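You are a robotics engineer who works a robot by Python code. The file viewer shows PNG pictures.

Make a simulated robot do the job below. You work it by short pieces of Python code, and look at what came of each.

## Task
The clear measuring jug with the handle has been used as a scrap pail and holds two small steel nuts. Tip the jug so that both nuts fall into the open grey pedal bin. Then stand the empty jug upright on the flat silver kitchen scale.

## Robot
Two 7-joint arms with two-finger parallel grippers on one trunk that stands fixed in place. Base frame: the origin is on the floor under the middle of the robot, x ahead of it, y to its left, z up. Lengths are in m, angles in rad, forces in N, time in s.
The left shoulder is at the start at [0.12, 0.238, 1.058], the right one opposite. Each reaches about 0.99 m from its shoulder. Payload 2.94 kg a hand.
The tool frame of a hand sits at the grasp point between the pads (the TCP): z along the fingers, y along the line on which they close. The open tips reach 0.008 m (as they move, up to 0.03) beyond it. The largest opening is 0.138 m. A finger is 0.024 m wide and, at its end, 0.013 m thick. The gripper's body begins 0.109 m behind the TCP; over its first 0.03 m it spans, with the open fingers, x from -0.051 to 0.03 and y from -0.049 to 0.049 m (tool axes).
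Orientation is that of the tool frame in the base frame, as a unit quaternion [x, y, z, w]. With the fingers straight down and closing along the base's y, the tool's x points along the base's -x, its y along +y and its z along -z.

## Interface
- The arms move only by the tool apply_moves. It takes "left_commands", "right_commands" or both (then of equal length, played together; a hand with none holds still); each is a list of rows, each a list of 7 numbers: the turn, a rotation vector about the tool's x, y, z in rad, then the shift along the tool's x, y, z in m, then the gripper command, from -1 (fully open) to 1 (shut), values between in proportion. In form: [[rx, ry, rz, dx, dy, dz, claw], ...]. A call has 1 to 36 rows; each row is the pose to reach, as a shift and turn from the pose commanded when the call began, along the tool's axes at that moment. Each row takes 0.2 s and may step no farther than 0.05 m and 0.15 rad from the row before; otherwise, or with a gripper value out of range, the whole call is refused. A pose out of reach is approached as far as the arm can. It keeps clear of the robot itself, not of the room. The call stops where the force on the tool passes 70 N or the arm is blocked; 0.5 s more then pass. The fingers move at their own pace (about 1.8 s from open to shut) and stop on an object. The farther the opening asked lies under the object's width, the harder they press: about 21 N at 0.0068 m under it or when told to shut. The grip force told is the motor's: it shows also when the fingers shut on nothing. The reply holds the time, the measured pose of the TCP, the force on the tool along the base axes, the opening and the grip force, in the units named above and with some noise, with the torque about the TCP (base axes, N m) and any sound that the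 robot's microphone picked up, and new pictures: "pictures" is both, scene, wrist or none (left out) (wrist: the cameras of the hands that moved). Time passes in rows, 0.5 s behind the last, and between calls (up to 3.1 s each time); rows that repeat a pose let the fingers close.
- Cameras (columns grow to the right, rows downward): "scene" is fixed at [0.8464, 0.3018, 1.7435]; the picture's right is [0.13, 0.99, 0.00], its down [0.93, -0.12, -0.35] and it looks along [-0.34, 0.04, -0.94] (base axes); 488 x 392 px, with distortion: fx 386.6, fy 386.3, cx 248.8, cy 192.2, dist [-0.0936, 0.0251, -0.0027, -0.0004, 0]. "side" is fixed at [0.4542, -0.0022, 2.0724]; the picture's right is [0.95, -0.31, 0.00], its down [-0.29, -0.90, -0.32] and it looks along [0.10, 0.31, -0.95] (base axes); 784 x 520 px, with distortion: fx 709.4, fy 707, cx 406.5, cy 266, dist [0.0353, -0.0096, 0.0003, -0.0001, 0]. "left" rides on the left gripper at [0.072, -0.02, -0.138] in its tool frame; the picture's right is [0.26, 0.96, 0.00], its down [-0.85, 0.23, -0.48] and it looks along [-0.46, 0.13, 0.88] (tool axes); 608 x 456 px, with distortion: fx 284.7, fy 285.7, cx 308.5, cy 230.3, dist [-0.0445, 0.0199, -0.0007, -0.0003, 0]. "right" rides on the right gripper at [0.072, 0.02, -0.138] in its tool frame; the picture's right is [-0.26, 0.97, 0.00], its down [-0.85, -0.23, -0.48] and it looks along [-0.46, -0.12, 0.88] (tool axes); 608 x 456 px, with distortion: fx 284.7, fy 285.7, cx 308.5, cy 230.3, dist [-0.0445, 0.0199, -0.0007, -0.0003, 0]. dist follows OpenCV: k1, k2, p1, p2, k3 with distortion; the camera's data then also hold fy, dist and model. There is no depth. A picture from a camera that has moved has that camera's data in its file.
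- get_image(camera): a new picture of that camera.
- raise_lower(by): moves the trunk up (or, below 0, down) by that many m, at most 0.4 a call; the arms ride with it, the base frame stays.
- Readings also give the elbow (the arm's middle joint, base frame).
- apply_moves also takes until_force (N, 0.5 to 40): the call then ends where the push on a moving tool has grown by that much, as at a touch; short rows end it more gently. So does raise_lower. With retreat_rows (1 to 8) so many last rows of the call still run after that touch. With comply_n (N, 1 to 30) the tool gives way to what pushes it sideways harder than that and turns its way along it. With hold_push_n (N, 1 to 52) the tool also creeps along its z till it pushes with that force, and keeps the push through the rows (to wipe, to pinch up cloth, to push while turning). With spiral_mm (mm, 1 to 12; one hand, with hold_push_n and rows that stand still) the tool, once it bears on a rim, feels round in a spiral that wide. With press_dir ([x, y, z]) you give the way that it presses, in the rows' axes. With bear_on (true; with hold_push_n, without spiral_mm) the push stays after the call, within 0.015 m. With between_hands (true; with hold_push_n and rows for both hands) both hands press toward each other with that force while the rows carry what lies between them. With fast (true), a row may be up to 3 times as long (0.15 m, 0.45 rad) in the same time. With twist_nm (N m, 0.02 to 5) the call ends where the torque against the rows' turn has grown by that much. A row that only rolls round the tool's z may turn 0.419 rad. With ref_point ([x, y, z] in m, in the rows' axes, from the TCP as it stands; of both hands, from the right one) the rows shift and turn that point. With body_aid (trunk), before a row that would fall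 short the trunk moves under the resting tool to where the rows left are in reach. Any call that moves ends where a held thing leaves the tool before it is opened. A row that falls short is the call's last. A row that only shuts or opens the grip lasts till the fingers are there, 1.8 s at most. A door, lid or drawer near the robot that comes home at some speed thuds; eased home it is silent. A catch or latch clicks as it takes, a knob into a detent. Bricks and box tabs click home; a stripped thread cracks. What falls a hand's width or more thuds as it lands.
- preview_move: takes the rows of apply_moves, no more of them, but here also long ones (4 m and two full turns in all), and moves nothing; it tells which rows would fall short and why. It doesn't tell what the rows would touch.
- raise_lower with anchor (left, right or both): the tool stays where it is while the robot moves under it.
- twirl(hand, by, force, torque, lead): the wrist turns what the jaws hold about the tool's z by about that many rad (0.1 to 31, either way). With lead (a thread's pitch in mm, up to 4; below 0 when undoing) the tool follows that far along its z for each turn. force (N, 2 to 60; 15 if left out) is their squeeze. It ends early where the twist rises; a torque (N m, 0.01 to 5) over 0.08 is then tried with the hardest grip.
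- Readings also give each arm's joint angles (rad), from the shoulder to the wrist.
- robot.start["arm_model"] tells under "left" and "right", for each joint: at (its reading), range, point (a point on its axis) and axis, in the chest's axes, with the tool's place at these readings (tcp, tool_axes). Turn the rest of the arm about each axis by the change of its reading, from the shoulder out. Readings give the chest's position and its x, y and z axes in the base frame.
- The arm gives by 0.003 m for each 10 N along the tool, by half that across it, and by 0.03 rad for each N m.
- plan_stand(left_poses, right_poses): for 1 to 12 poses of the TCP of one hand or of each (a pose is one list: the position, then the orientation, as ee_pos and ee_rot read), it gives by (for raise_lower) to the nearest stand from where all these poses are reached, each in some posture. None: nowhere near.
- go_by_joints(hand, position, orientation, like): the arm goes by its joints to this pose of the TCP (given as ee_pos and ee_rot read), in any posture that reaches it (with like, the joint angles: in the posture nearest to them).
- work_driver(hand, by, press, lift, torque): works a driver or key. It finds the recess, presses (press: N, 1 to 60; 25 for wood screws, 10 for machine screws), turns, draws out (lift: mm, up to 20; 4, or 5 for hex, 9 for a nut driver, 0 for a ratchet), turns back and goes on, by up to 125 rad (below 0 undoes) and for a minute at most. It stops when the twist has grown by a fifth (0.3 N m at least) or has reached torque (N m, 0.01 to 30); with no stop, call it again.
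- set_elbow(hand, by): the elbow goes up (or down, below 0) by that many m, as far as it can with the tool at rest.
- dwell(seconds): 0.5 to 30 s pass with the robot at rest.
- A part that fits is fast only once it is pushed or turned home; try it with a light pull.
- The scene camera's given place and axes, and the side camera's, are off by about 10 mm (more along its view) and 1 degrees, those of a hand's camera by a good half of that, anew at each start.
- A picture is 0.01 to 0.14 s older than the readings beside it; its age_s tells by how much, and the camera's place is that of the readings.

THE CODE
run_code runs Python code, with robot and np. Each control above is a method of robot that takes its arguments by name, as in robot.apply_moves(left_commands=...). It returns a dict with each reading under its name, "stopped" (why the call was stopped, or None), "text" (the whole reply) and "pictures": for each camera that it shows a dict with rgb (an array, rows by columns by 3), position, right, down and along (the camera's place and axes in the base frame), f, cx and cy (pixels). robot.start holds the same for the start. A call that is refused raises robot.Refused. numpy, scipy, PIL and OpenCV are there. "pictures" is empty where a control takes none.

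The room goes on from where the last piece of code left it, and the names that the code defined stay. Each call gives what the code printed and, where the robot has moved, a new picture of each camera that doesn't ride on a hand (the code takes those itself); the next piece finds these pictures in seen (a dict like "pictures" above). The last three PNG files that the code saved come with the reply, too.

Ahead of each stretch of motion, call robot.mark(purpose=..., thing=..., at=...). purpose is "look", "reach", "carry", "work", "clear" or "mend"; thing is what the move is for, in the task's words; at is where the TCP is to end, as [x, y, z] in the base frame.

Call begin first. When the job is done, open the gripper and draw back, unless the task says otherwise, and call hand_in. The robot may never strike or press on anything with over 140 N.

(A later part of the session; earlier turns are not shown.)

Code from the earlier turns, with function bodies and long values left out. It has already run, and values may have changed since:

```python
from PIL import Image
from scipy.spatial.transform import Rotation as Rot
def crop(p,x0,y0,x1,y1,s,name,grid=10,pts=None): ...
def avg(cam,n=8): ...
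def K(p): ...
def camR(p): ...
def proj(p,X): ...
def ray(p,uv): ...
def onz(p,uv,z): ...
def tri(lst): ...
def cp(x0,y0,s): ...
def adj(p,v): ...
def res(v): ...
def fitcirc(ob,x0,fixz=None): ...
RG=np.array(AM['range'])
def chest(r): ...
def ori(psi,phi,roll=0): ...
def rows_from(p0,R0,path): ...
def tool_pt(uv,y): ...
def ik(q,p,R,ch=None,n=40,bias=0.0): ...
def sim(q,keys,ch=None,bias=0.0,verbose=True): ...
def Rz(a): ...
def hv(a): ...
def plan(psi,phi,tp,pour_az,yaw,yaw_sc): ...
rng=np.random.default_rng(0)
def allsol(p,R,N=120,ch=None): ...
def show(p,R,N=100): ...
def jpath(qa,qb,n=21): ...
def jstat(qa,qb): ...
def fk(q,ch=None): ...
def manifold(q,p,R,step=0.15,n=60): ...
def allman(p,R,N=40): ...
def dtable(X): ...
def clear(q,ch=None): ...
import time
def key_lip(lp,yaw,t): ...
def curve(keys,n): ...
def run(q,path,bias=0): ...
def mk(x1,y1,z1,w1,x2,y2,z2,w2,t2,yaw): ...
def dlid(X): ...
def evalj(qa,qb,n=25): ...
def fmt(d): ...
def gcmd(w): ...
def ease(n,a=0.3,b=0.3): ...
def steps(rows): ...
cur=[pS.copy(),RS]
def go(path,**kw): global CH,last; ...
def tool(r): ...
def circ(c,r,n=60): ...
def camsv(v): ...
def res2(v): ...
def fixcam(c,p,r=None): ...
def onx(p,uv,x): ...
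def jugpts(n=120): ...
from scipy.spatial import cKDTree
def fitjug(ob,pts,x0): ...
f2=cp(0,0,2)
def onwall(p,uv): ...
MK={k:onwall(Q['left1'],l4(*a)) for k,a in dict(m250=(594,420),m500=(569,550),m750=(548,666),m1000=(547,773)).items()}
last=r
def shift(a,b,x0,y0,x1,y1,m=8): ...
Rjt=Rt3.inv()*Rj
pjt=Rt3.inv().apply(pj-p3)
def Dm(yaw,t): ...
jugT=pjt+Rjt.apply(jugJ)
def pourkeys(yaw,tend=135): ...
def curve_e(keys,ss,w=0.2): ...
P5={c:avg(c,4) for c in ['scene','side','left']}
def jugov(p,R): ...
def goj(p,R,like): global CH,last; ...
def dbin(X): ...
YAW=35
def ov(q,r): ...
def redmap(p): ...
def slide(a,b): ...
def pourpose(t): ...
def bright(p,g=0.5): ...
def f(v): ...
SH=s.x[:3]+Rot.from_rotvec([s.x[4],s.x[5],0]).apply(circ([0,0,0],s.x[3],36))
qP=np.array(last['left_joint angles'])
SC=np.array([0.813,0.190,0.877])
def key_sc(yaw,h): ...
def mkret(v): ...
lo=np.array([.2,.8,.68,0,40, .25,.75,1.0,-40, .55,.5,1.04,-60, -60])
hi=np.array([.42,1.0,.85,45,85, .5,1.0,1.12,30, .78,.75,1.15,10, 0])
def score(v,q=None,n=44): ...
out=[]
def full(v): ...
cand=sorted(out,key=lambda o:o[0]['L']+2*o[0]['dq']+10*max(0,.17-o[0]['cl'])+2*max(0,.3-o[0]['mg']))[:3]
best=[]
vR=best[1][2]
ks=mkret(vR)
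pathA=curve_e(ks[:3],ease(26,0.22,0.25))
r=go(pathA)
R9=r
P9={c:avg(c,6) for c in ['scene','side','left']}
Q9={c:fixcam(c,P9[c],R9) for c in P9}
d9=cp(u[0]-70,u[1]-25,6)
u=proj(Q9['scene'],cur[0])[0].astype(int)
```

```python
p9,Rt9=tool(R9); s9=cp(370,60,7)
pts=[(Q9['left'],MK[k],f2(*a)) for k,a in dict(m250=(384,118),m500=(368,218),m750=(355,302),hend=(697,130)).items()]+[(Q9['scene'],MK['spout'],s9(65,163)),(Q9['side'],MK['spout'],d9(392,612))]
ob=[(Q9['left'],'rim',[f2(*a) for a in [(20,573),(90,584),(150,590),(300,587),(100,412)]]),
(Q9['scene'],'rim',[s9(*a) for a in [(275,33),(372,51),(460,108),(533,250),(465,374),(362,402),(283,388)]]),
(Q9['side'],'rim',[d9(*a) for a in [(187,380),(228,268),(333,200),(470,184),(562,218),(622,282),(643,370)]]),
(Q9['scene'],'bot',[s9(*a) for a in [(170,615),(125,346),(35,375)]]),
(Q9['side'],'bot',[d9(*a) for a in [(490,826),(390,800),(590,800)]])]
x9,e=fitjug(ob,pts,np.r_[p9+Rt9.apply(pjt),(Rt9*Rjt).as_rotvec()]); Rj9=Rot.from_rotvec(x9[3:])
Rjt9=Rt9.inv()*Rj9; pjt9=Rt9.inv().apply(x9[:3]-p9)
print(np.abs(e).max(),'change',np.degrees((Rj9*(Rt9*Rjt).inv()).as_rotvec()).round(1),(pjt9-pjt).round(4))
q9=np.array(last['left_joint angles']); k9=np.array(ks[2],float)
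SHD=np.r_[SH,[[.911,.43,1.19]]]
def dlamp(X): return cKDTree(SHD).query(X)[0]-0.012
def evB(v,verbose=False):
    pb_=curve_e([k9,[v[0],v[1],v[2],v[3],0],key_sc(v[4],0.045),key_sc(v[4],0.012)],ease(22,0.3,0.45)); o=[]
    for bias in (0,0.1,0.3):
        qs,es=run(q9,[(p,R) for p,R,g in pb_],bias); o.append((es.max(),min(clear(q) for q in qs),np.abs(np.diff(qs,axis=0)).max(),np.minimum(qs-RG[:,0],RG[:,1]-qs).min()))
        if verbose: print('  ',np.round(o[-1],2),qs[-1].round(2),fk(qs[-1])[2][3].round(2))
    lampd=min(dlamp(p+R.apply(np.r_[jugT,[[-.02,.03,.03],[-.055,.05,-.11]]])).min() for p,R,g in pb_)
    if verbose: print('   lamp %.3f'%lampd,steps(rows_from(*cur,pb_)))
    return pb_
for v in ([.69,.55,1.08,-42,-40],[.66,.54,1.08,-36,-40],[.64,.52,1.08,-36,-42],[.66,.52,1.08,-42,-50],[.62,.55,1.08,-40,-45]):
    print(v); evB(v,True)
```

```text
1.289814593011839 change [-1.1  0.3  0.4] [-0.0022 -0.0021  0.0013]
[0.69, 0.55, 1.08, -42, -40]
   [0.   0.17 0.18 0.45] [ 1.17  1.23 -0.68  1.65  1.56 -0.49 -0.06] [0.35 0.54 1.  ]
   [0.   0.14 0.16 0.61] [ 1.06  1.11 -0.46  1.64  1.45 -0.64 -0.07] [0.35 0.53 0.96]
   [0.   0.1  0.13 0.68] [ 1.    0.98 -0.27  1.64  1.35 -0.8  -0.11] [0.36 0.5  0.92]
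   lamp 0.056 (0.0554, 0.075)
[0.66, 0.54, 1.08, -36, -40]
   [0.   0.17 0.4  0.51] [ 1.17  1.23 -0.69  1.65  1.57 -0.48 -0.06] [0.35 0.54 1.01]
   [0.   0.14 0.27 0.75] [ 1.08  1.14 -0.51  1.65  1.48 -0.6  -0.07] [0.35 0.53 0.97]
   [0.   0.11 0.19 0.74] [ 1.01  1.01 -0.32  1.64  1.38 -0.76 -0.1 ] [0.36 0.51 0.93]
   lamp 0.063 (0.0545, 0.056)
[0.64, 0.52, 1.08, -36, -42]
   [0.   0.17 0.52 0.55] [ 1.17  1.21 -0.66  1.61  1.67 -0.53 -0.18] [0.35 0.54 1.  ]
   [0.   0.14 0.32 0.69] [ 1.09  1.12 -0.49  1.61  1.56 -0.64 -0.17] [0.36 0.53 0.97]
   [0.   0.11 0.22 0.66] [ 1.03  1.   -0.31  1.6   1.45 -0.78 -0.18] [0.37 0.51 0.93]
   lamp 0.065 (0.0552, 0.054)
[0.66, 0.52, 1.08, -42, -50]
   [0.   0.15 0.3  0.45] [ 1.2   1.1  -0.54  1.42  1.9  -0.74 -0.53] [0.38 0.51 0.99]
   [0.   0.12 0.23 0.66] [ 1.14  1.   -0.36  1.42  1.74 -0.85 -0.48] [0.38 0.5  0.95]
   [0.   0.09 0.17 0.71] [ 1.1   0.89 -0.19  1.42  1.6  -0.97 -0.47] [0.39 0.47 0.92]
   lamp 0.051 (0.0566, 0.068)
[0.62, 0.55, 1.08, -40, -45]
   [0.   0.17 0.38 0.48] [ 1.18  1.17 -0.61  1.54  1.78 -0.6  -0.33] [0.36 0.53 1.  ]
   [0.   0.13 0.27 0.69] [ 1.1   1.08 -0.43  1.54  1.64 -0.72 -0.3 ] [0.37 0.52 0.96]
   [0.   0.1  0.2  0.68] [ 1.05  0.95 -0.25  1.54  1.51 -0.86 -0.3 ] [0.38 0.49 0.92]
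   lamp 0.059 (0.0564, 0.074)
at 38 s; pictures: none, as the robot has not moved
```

```python
def pathB_(v,h):
    pb_=curve_e([k9,[v[0],v[1],v[2],v[3],0],key_sc(v[4],0.04),key_sc(v[4],h)],ease(27,0.28,0.5))
    Rf=pb_[-1][1]; up=(Rf*Rjt9).apply([0,0,1]); dr=np.cross(up,[0,0,1]); Rf=Rot.from_rotvec(dr)*Rf
    dp=SC+[0,0,h]-Rf.apply(pjt9)-pb_[-1][0]; n=len(pb_)
    return [(p+dp*min(1,i/15),Rot.from_rotvec(dr*min(1,i/15))*R,1.0) for i,(p,R,g) in enumerate(pb_)]
for v in ([.68,.55,1.07,-38,-38],[.69,.55,1.07,-34,-34],[.69,.56,1.07,-42,-36],[.69,.56,1.07,-40,-40]):
    pb_=pathB_(v,0.008); print(v,pb_[-1][0].round(4),steps(rows_from(*cur,pb_)),'lamp %.3f'%min(dlamp(p+R.apply(np.r_[jugT,[[-.02,.03,.03],[-.055,.05,-.11]]])).min() for p,R,g in pb_))
    for bias in (0,.1,.3):
        qs,es=run(q9,[(p,R) for p,R,g in pb_],bias); print('   e %.4f cl %.2f dq %.2f mg %.2f'%(es.max(),min(clear(q) for q in qs),np.abs(np.diff(qs,axis=0)).max(),np.minimum(qs-RG[:,0],RG[:,1]-qs).min()),fk(qs[-1])[2][3].round(2))
print(np.array([p+R.apply(pjt9) for p,R,g in pb_])[12:].round(3))
```

```text
[0.68, 0.55, 1.07, -38, -38] [0.8666 0.2684 0.9974] (0.0451, 0.055) lamp 0.069
   e 0.0002 cl 0.17 dq 0.23 mg 0.54 [0.34 0.55 1.  ]
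   e 0.0002 cl 0.13 dq 0.17 mg 0.71 [0.35 0.53 0.95]
   e 0.0001 cl 0.10 dq 0.13 mg 0.71 [0.36 0.51 0.91]
[0.69, 0.55, 1.07, -34, -34] [0.861  0.2719 0.9974] (0.0444, 0.044) lamp 0.075
   e 0.0002 cl 0.16 dq 0.28 mg 0.58 [0.33 0.55 1.  ]
   e 0.0002 cl 0.13 dq 0.19 mg 0.71 [0.34 0.54 0.96]
   e 0.0001 cl 0.10 dq 0.13 mg 0.72 [0.35 0.52 0.92]
[0.69, 0.56, 1.07, -42, -36] [0.8638 0.2702 0.9974] (0.0452, 0.064) lamp 0.068
   e 0.0002 cl 0.16 dq 0.16 mg 0.48 [0.34 0.55 1.  ]
   e 0.0002 cl 0.12 dq 0.13 mg 0.64 [0.34 0.53 0.95]
   e 0.0001 cl 0.09 dq 0.11 mg 0.66 [0.35 0.51 0.91]
[0.69, 0.56, 1.07, -40, -40] [0.8693 0.2664 0.9974] (0.0456, 0.06) lamp 0.063
   e 0.0002 cl 0.16 dq 0.16 mg 0.50 [0.34 0.54 1.  ]
   e 0.0001 cl 0.12 dq 0.13 mg 0.67 [0.35 0.52 0.95]
   e 0.0001 cl 0.09 dq 0.11 mg 0.69 [0.36 0.5  0.91]
[[0.673 0.425 0.952]
 [0.697 0.388 0.95 ]
 [0.721 0.349 0.947]
 [0.743 0.312 0.945]
 [0.763 0.277 0.942]
 [0.78  0.248 0.939]
 [0.794 0.225 0.935]
 [0.803 0.208 0.931]
 [0.809 0.197 0.926]
 [0.812 0.191 0.921]
 [0.813 0.19  0.917]
 [0.813 0.19  0.907]
 [0.813 0.19  0.895]
 [0.813 0.19  0.887]
 [0.813 0.19  0.885]]
at 38 s; pictures: none, as the robot has not moved
```

```python
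pb_=pathB_([.68,.55,1.07,-38,-38],0.006)
pv=robot.preview_move(left_commands=rows_from(*cur,pb_))['text']; print(pv); assert pv.startswith('every')
robot.mark(purpose="carry",thing="the empty measuring jug, to the kitchen scale",at=[float(a) for a in pb_[-1][0]-[0,0,.008]])
r=go(pb_)
if not r['stopped'] and np.linalg.norm(np.array(r['left_ee_pos'])-cur[0])<0.005 and r['left_force'][2]<0.5:
    a=cur[0].copy(); r=go([(a-[0,0,0.0015*i],cur[1],1.0) for i in range(1,11)],until_force=3.0)
R10=r
P10={c:avg(c,6) for c in ['scene','side','left','right']}
crop(P10['left'],0,0,608,456,2,'a.png',grid=20)
crop(P10['side'],480,200,690,420,5,'b.png')
crop(P10['scene'],120,240,290,392,6,'c.png')
```

```text
every row is in reach
time_s: 44.3
left_ee_pos: [0.8662, 0.2693, 0.9961]
left_ee_rot: [0.244, 0.756, -0.191, 0.576]
left_force: [0.4, 0.9, -2.0]
left_moment: [0.1, -0.06, -0.02]
left_finger_gap: 0.0103
left_grasp_force: 21.2
left_joint angles: [1.11, 1.229, -0.651, 1.702, 1.405, -0.475, 0.065]
left_elbow: [0.3381, 0.5447, 0.9905]
right_ee_pos: [0.5091, 0.04, 1.1625]
left joints allow a turn about the tool's z of: [3.142, -4.363]
trunk travel left (down, up): [-0.204, 0.53]
chest position: [0.077, 0.0003, 1.0326]
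chest axes: [[0.977, -0.0001, -0.2134], [0.0, 1.0, -0.0003], [0.2134, 0.0003, 0.977]]
pose err [-0.0004  0.0009  0.0007] [-0.0029 -0.0027 -0.    ]
time_s: 46.4
left_ee_pos: [0.868, 0.2668, 0.9881]
left_ee_rot: [0.242, 0.758, -0.192, 0.575]
left_force: [0.8, 0.0, -0.7]
left_moment: [0.05, -0.02, -0.01]
left_finger_gap: 0.0103
left_grasp_force: 20.9
left_joint angles: [1.1, 1.222, -0.653, 1.698, 1.401, -0.468, 0.063]
left_elbow: [0.3368, 0.5457, 0.9876]
right_ee_pos: [0.5094, 0.041, 1.1638]
left joints allow a turn about the tool's z of: [3.142, -4.538]
trunk travel left (down, up): [-0.203, 0.531]
chest position: [0.0768, 0.0002, 1.0326]
chest axes: [[0.977, -0.0001, -0.2133], [0.0, 1.0, -0.0003], [0.2133, 0.0002, 0.977]]
stopped in row 8 (left hand): the force on the tool changed by as much as was asked; the commanded pose now lies on the row's line, as far along as the tool got
pose err [ 0.0014 -0.0016  0.0077] [-0.0054  0.0023  0.0024]
at 46 s; pictures: scene, side, a.png, b.png, c.png
```

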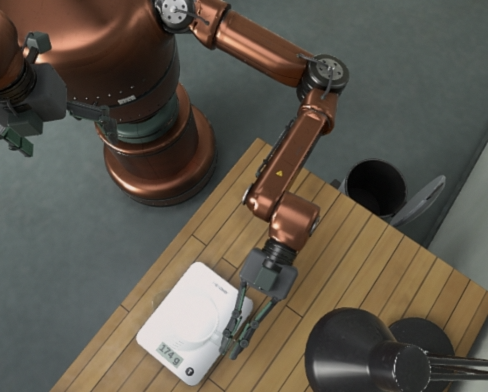

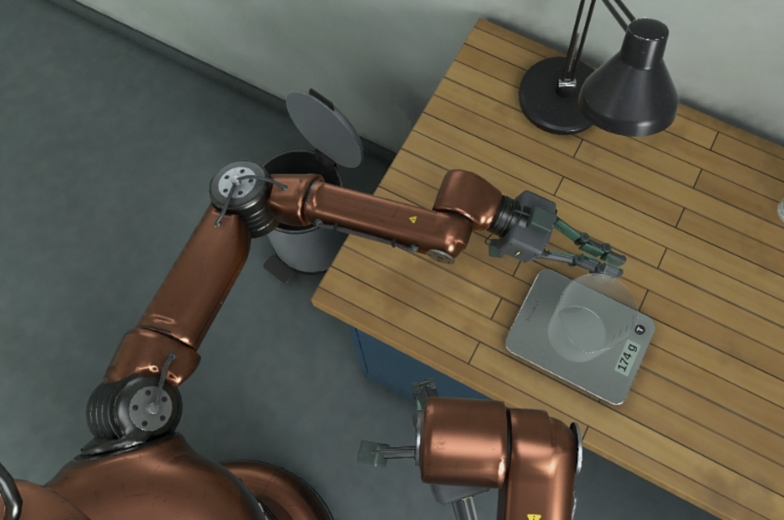

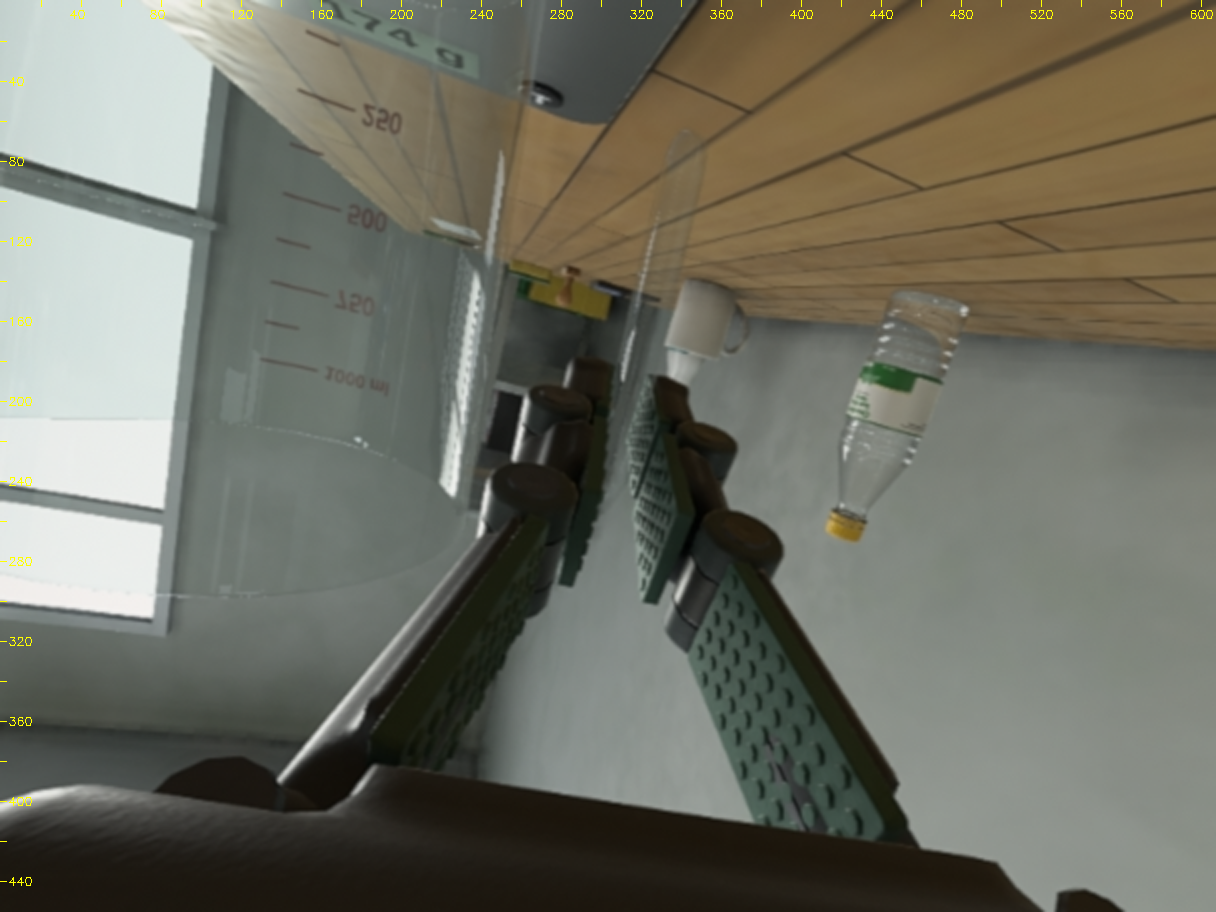

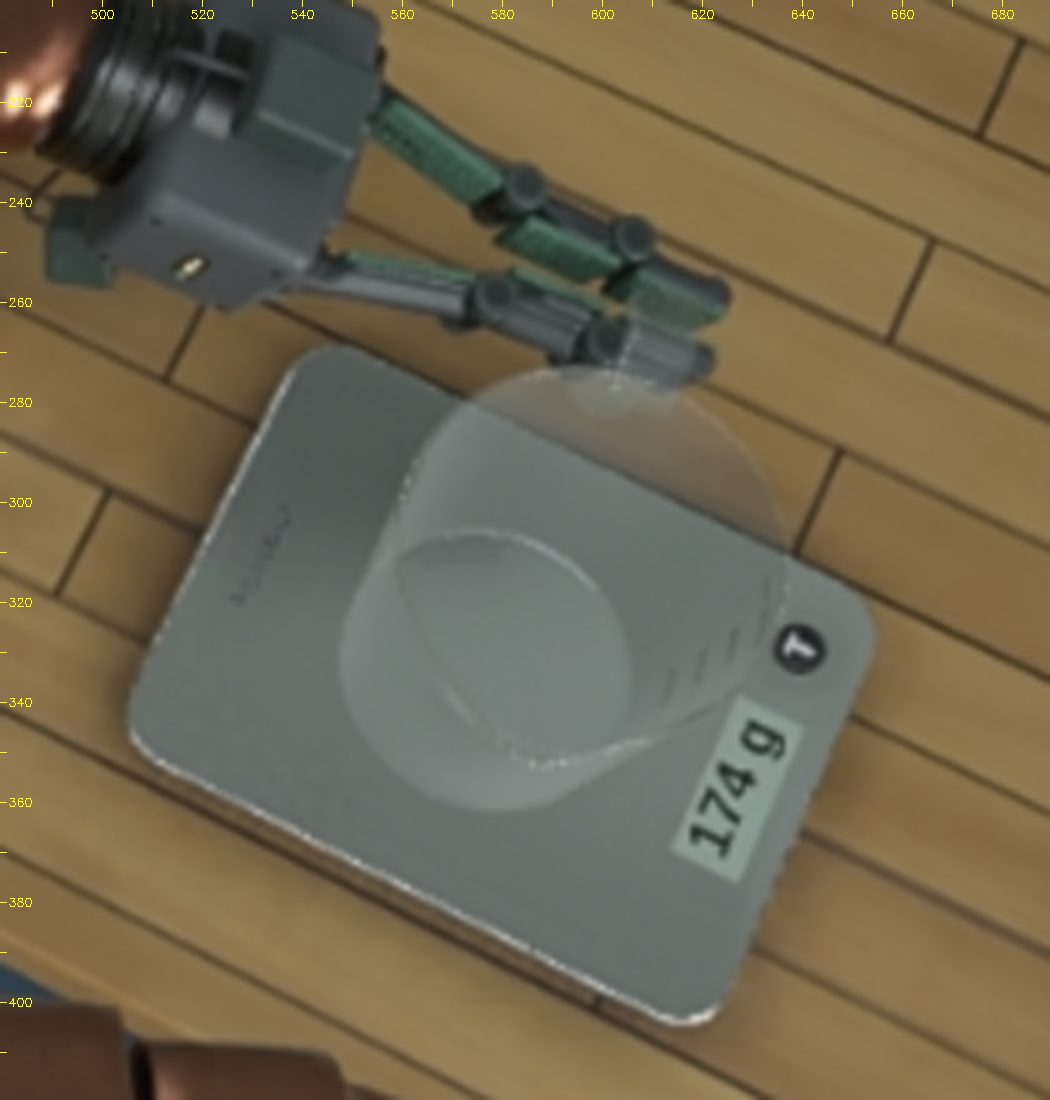

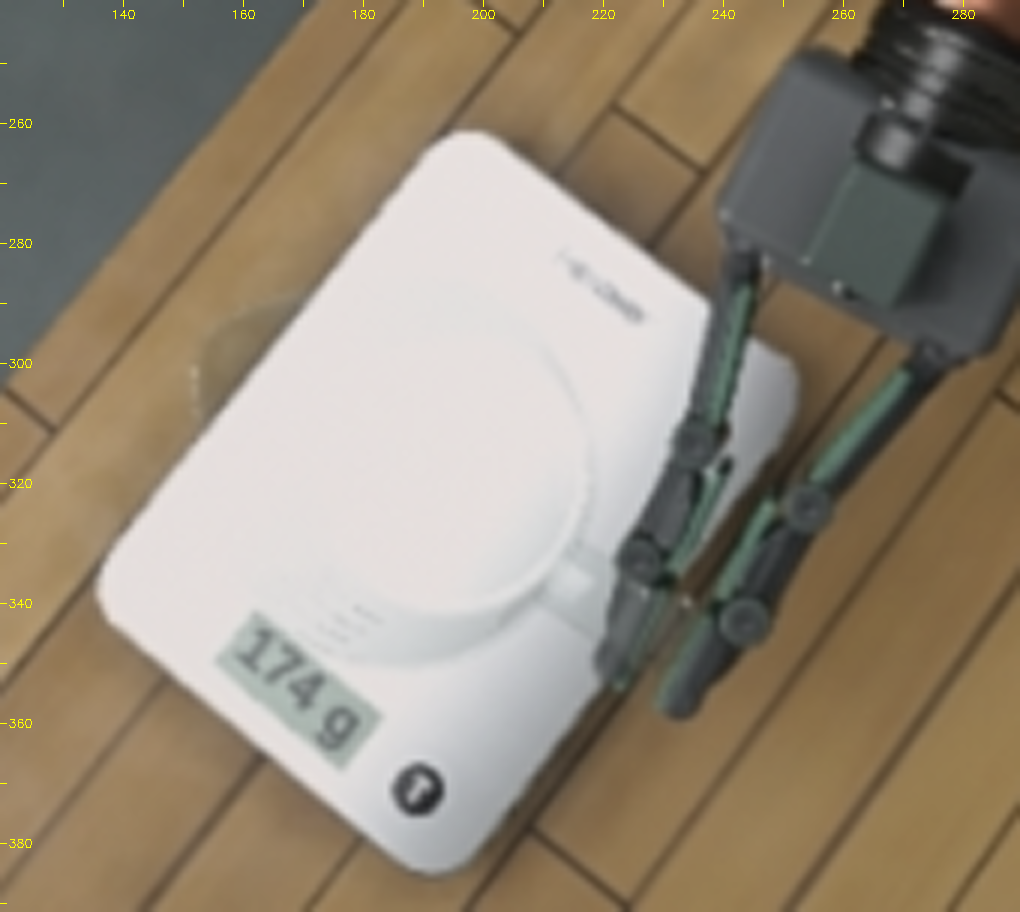

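```python
a=cur[0].copy(); R=cur[1]; bk=-R.apply([0,0,1]); bk[2]=0; bk/=np.linalg.norm(bk)
d=[0.002,0.008,0.02,0.038,0.06,0.085,0.11,0.132,0.15,0.163,0.171,0.176,0.179,0.18]
h=[-0.003,-0.007,-0.008,-0.007,-0.002,0.008,0.021,0.034,0.046,0.056,0.063,0.067,0.069,0.07]
w=[0.022]*6+[0.035,0.06,0.09,0.12,0.138,0.138,0.138,0.138]
path=[(a,R,gcmd(0.022))]*2+[(a+bk*di+[0,0,hi_],R,gcmd(wi)) for di,hi_,wi in zip(d,h,w)]
qs,es=run(np.array(last['left_joint angles']),[(p,R) for p,R,g in path],0.1); cl=min(clear(q) for q in qs)
pv=robot.preview_move(left_commands=rows_from(*cur,path))['text']; print(es.max(),cl,qs[-1].round(2),pv); assert cl>0.13 and pv.startswith('every')
robot.mark(purpose="clear",thing="the empty measuring jug on the kitchen scale",at=[float(v) for v in path[-1][0]])
r=go(path); R11=r
P11={c:avg(c,6) for c in ['scene','side','left','right']}
crop(np.ascontiguousarray(P11['left']['rgb'][::-1,::-1]),0,0,608,456,2,'a.png',grid=1000)
crop(P11['side'],440,180,690,420,4,'b.png')
df=np.abs(P11['side']['rgb'].astype(int)-P5['side']['rgb']).max(2); Image.fromarray(np.clip(df*5,0,255).astype(np.uint8)).save('c.png')
```

```text
0.00015050732900050823 0.1497161366273209 [ 0.52  1.72 -0.08  1.96  2.04 -0.41 -0.24] every row is in reach
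time_s: 50.2
left_ee_pos: [0.722, 0.3754, 1.0594]
left_ee_rot: [0.244, 0.758, -0.191, 0.574]
left_force: [0.3, 0.1, -0.8]
left_moment: [-0.01, 0.02, 0.01]
left_finger_gap: 0.1382
left_grasp_force: 0.0
left_joint angles: [0.569, 1.775, -0.154, 1.953, 2.152, -0.379, -0.325]
left_elbow: [0.1757, 0.6104, 1.1103]
right_ee_pos: [0.5093, 0.0413, 1.164]
left joints allow a turn about the tool's z of: [2.793, -3.491]
trunk travel left (down, up): [-0.203, 0.531]
chest position: [0.0766, 0.0004, 1.0328]
chest axes: [[0.9771, -0.0001, -0.213], [0.0, 1.0, -0.0004], [0.213, 0.0004, 0.9771]]
pose err [-0.0007  0.0024  0.0013] [ 0.0043  0.0003 -0.0023]
at 50 s; pictures: scene, side, a.png, b.png, c.png
```

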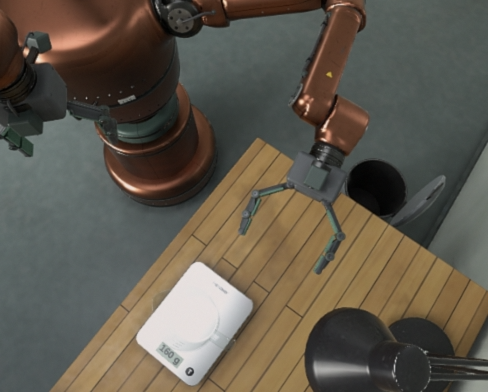

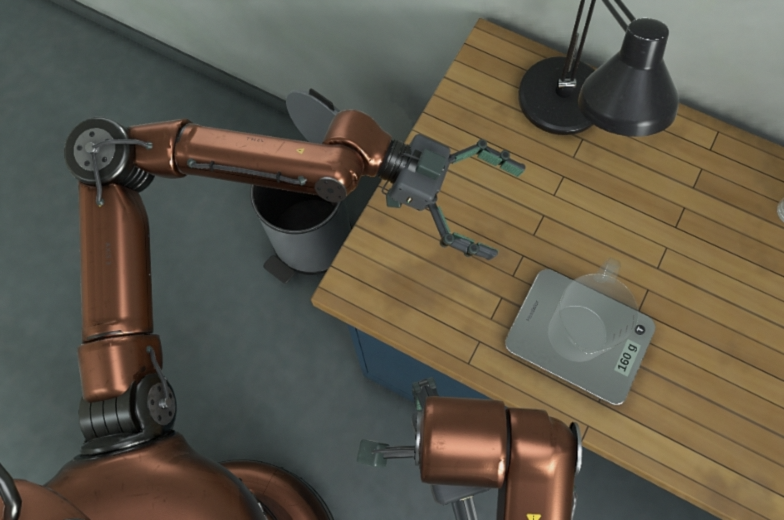

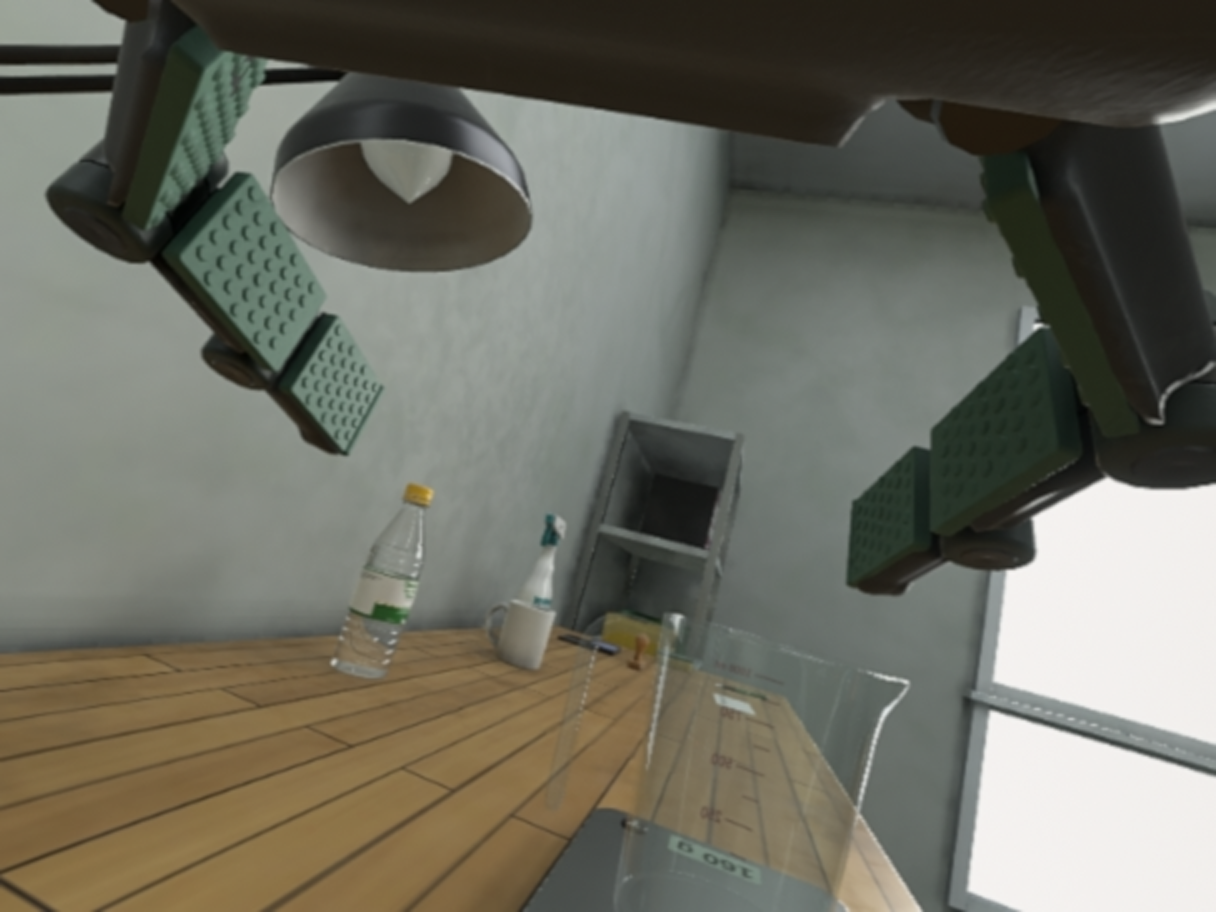

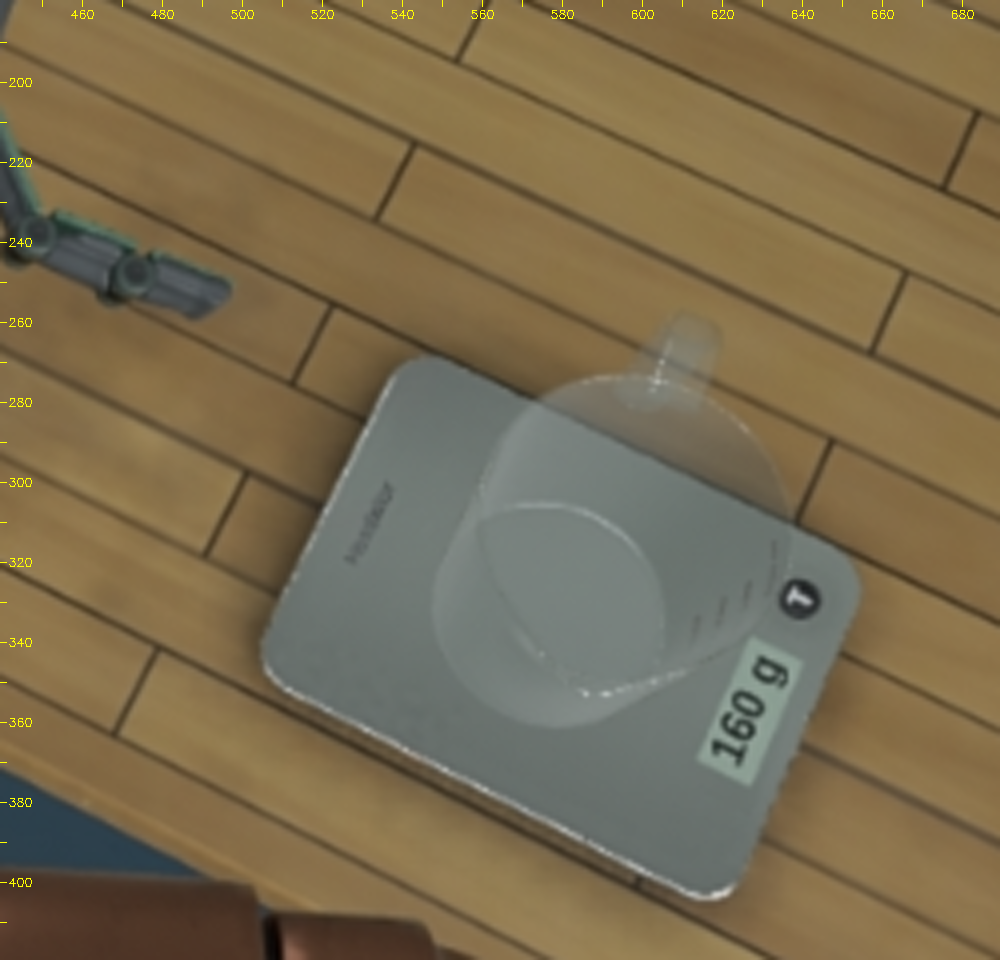

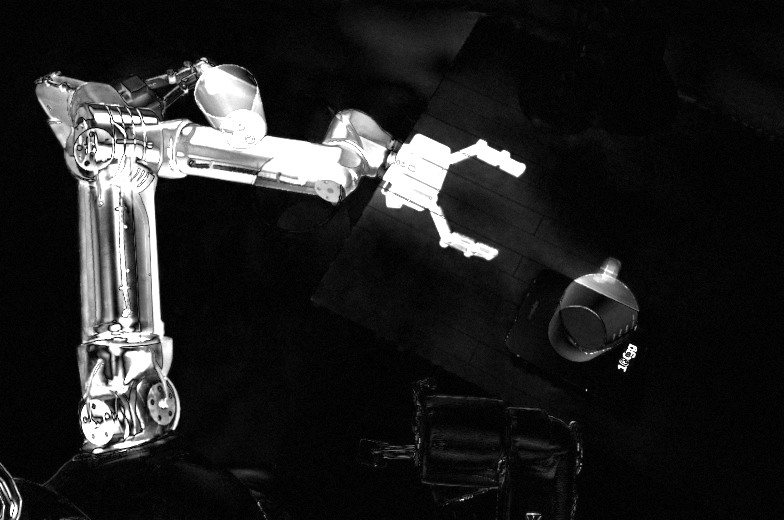

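Request:
hand_in()

```text
Handed in.
```

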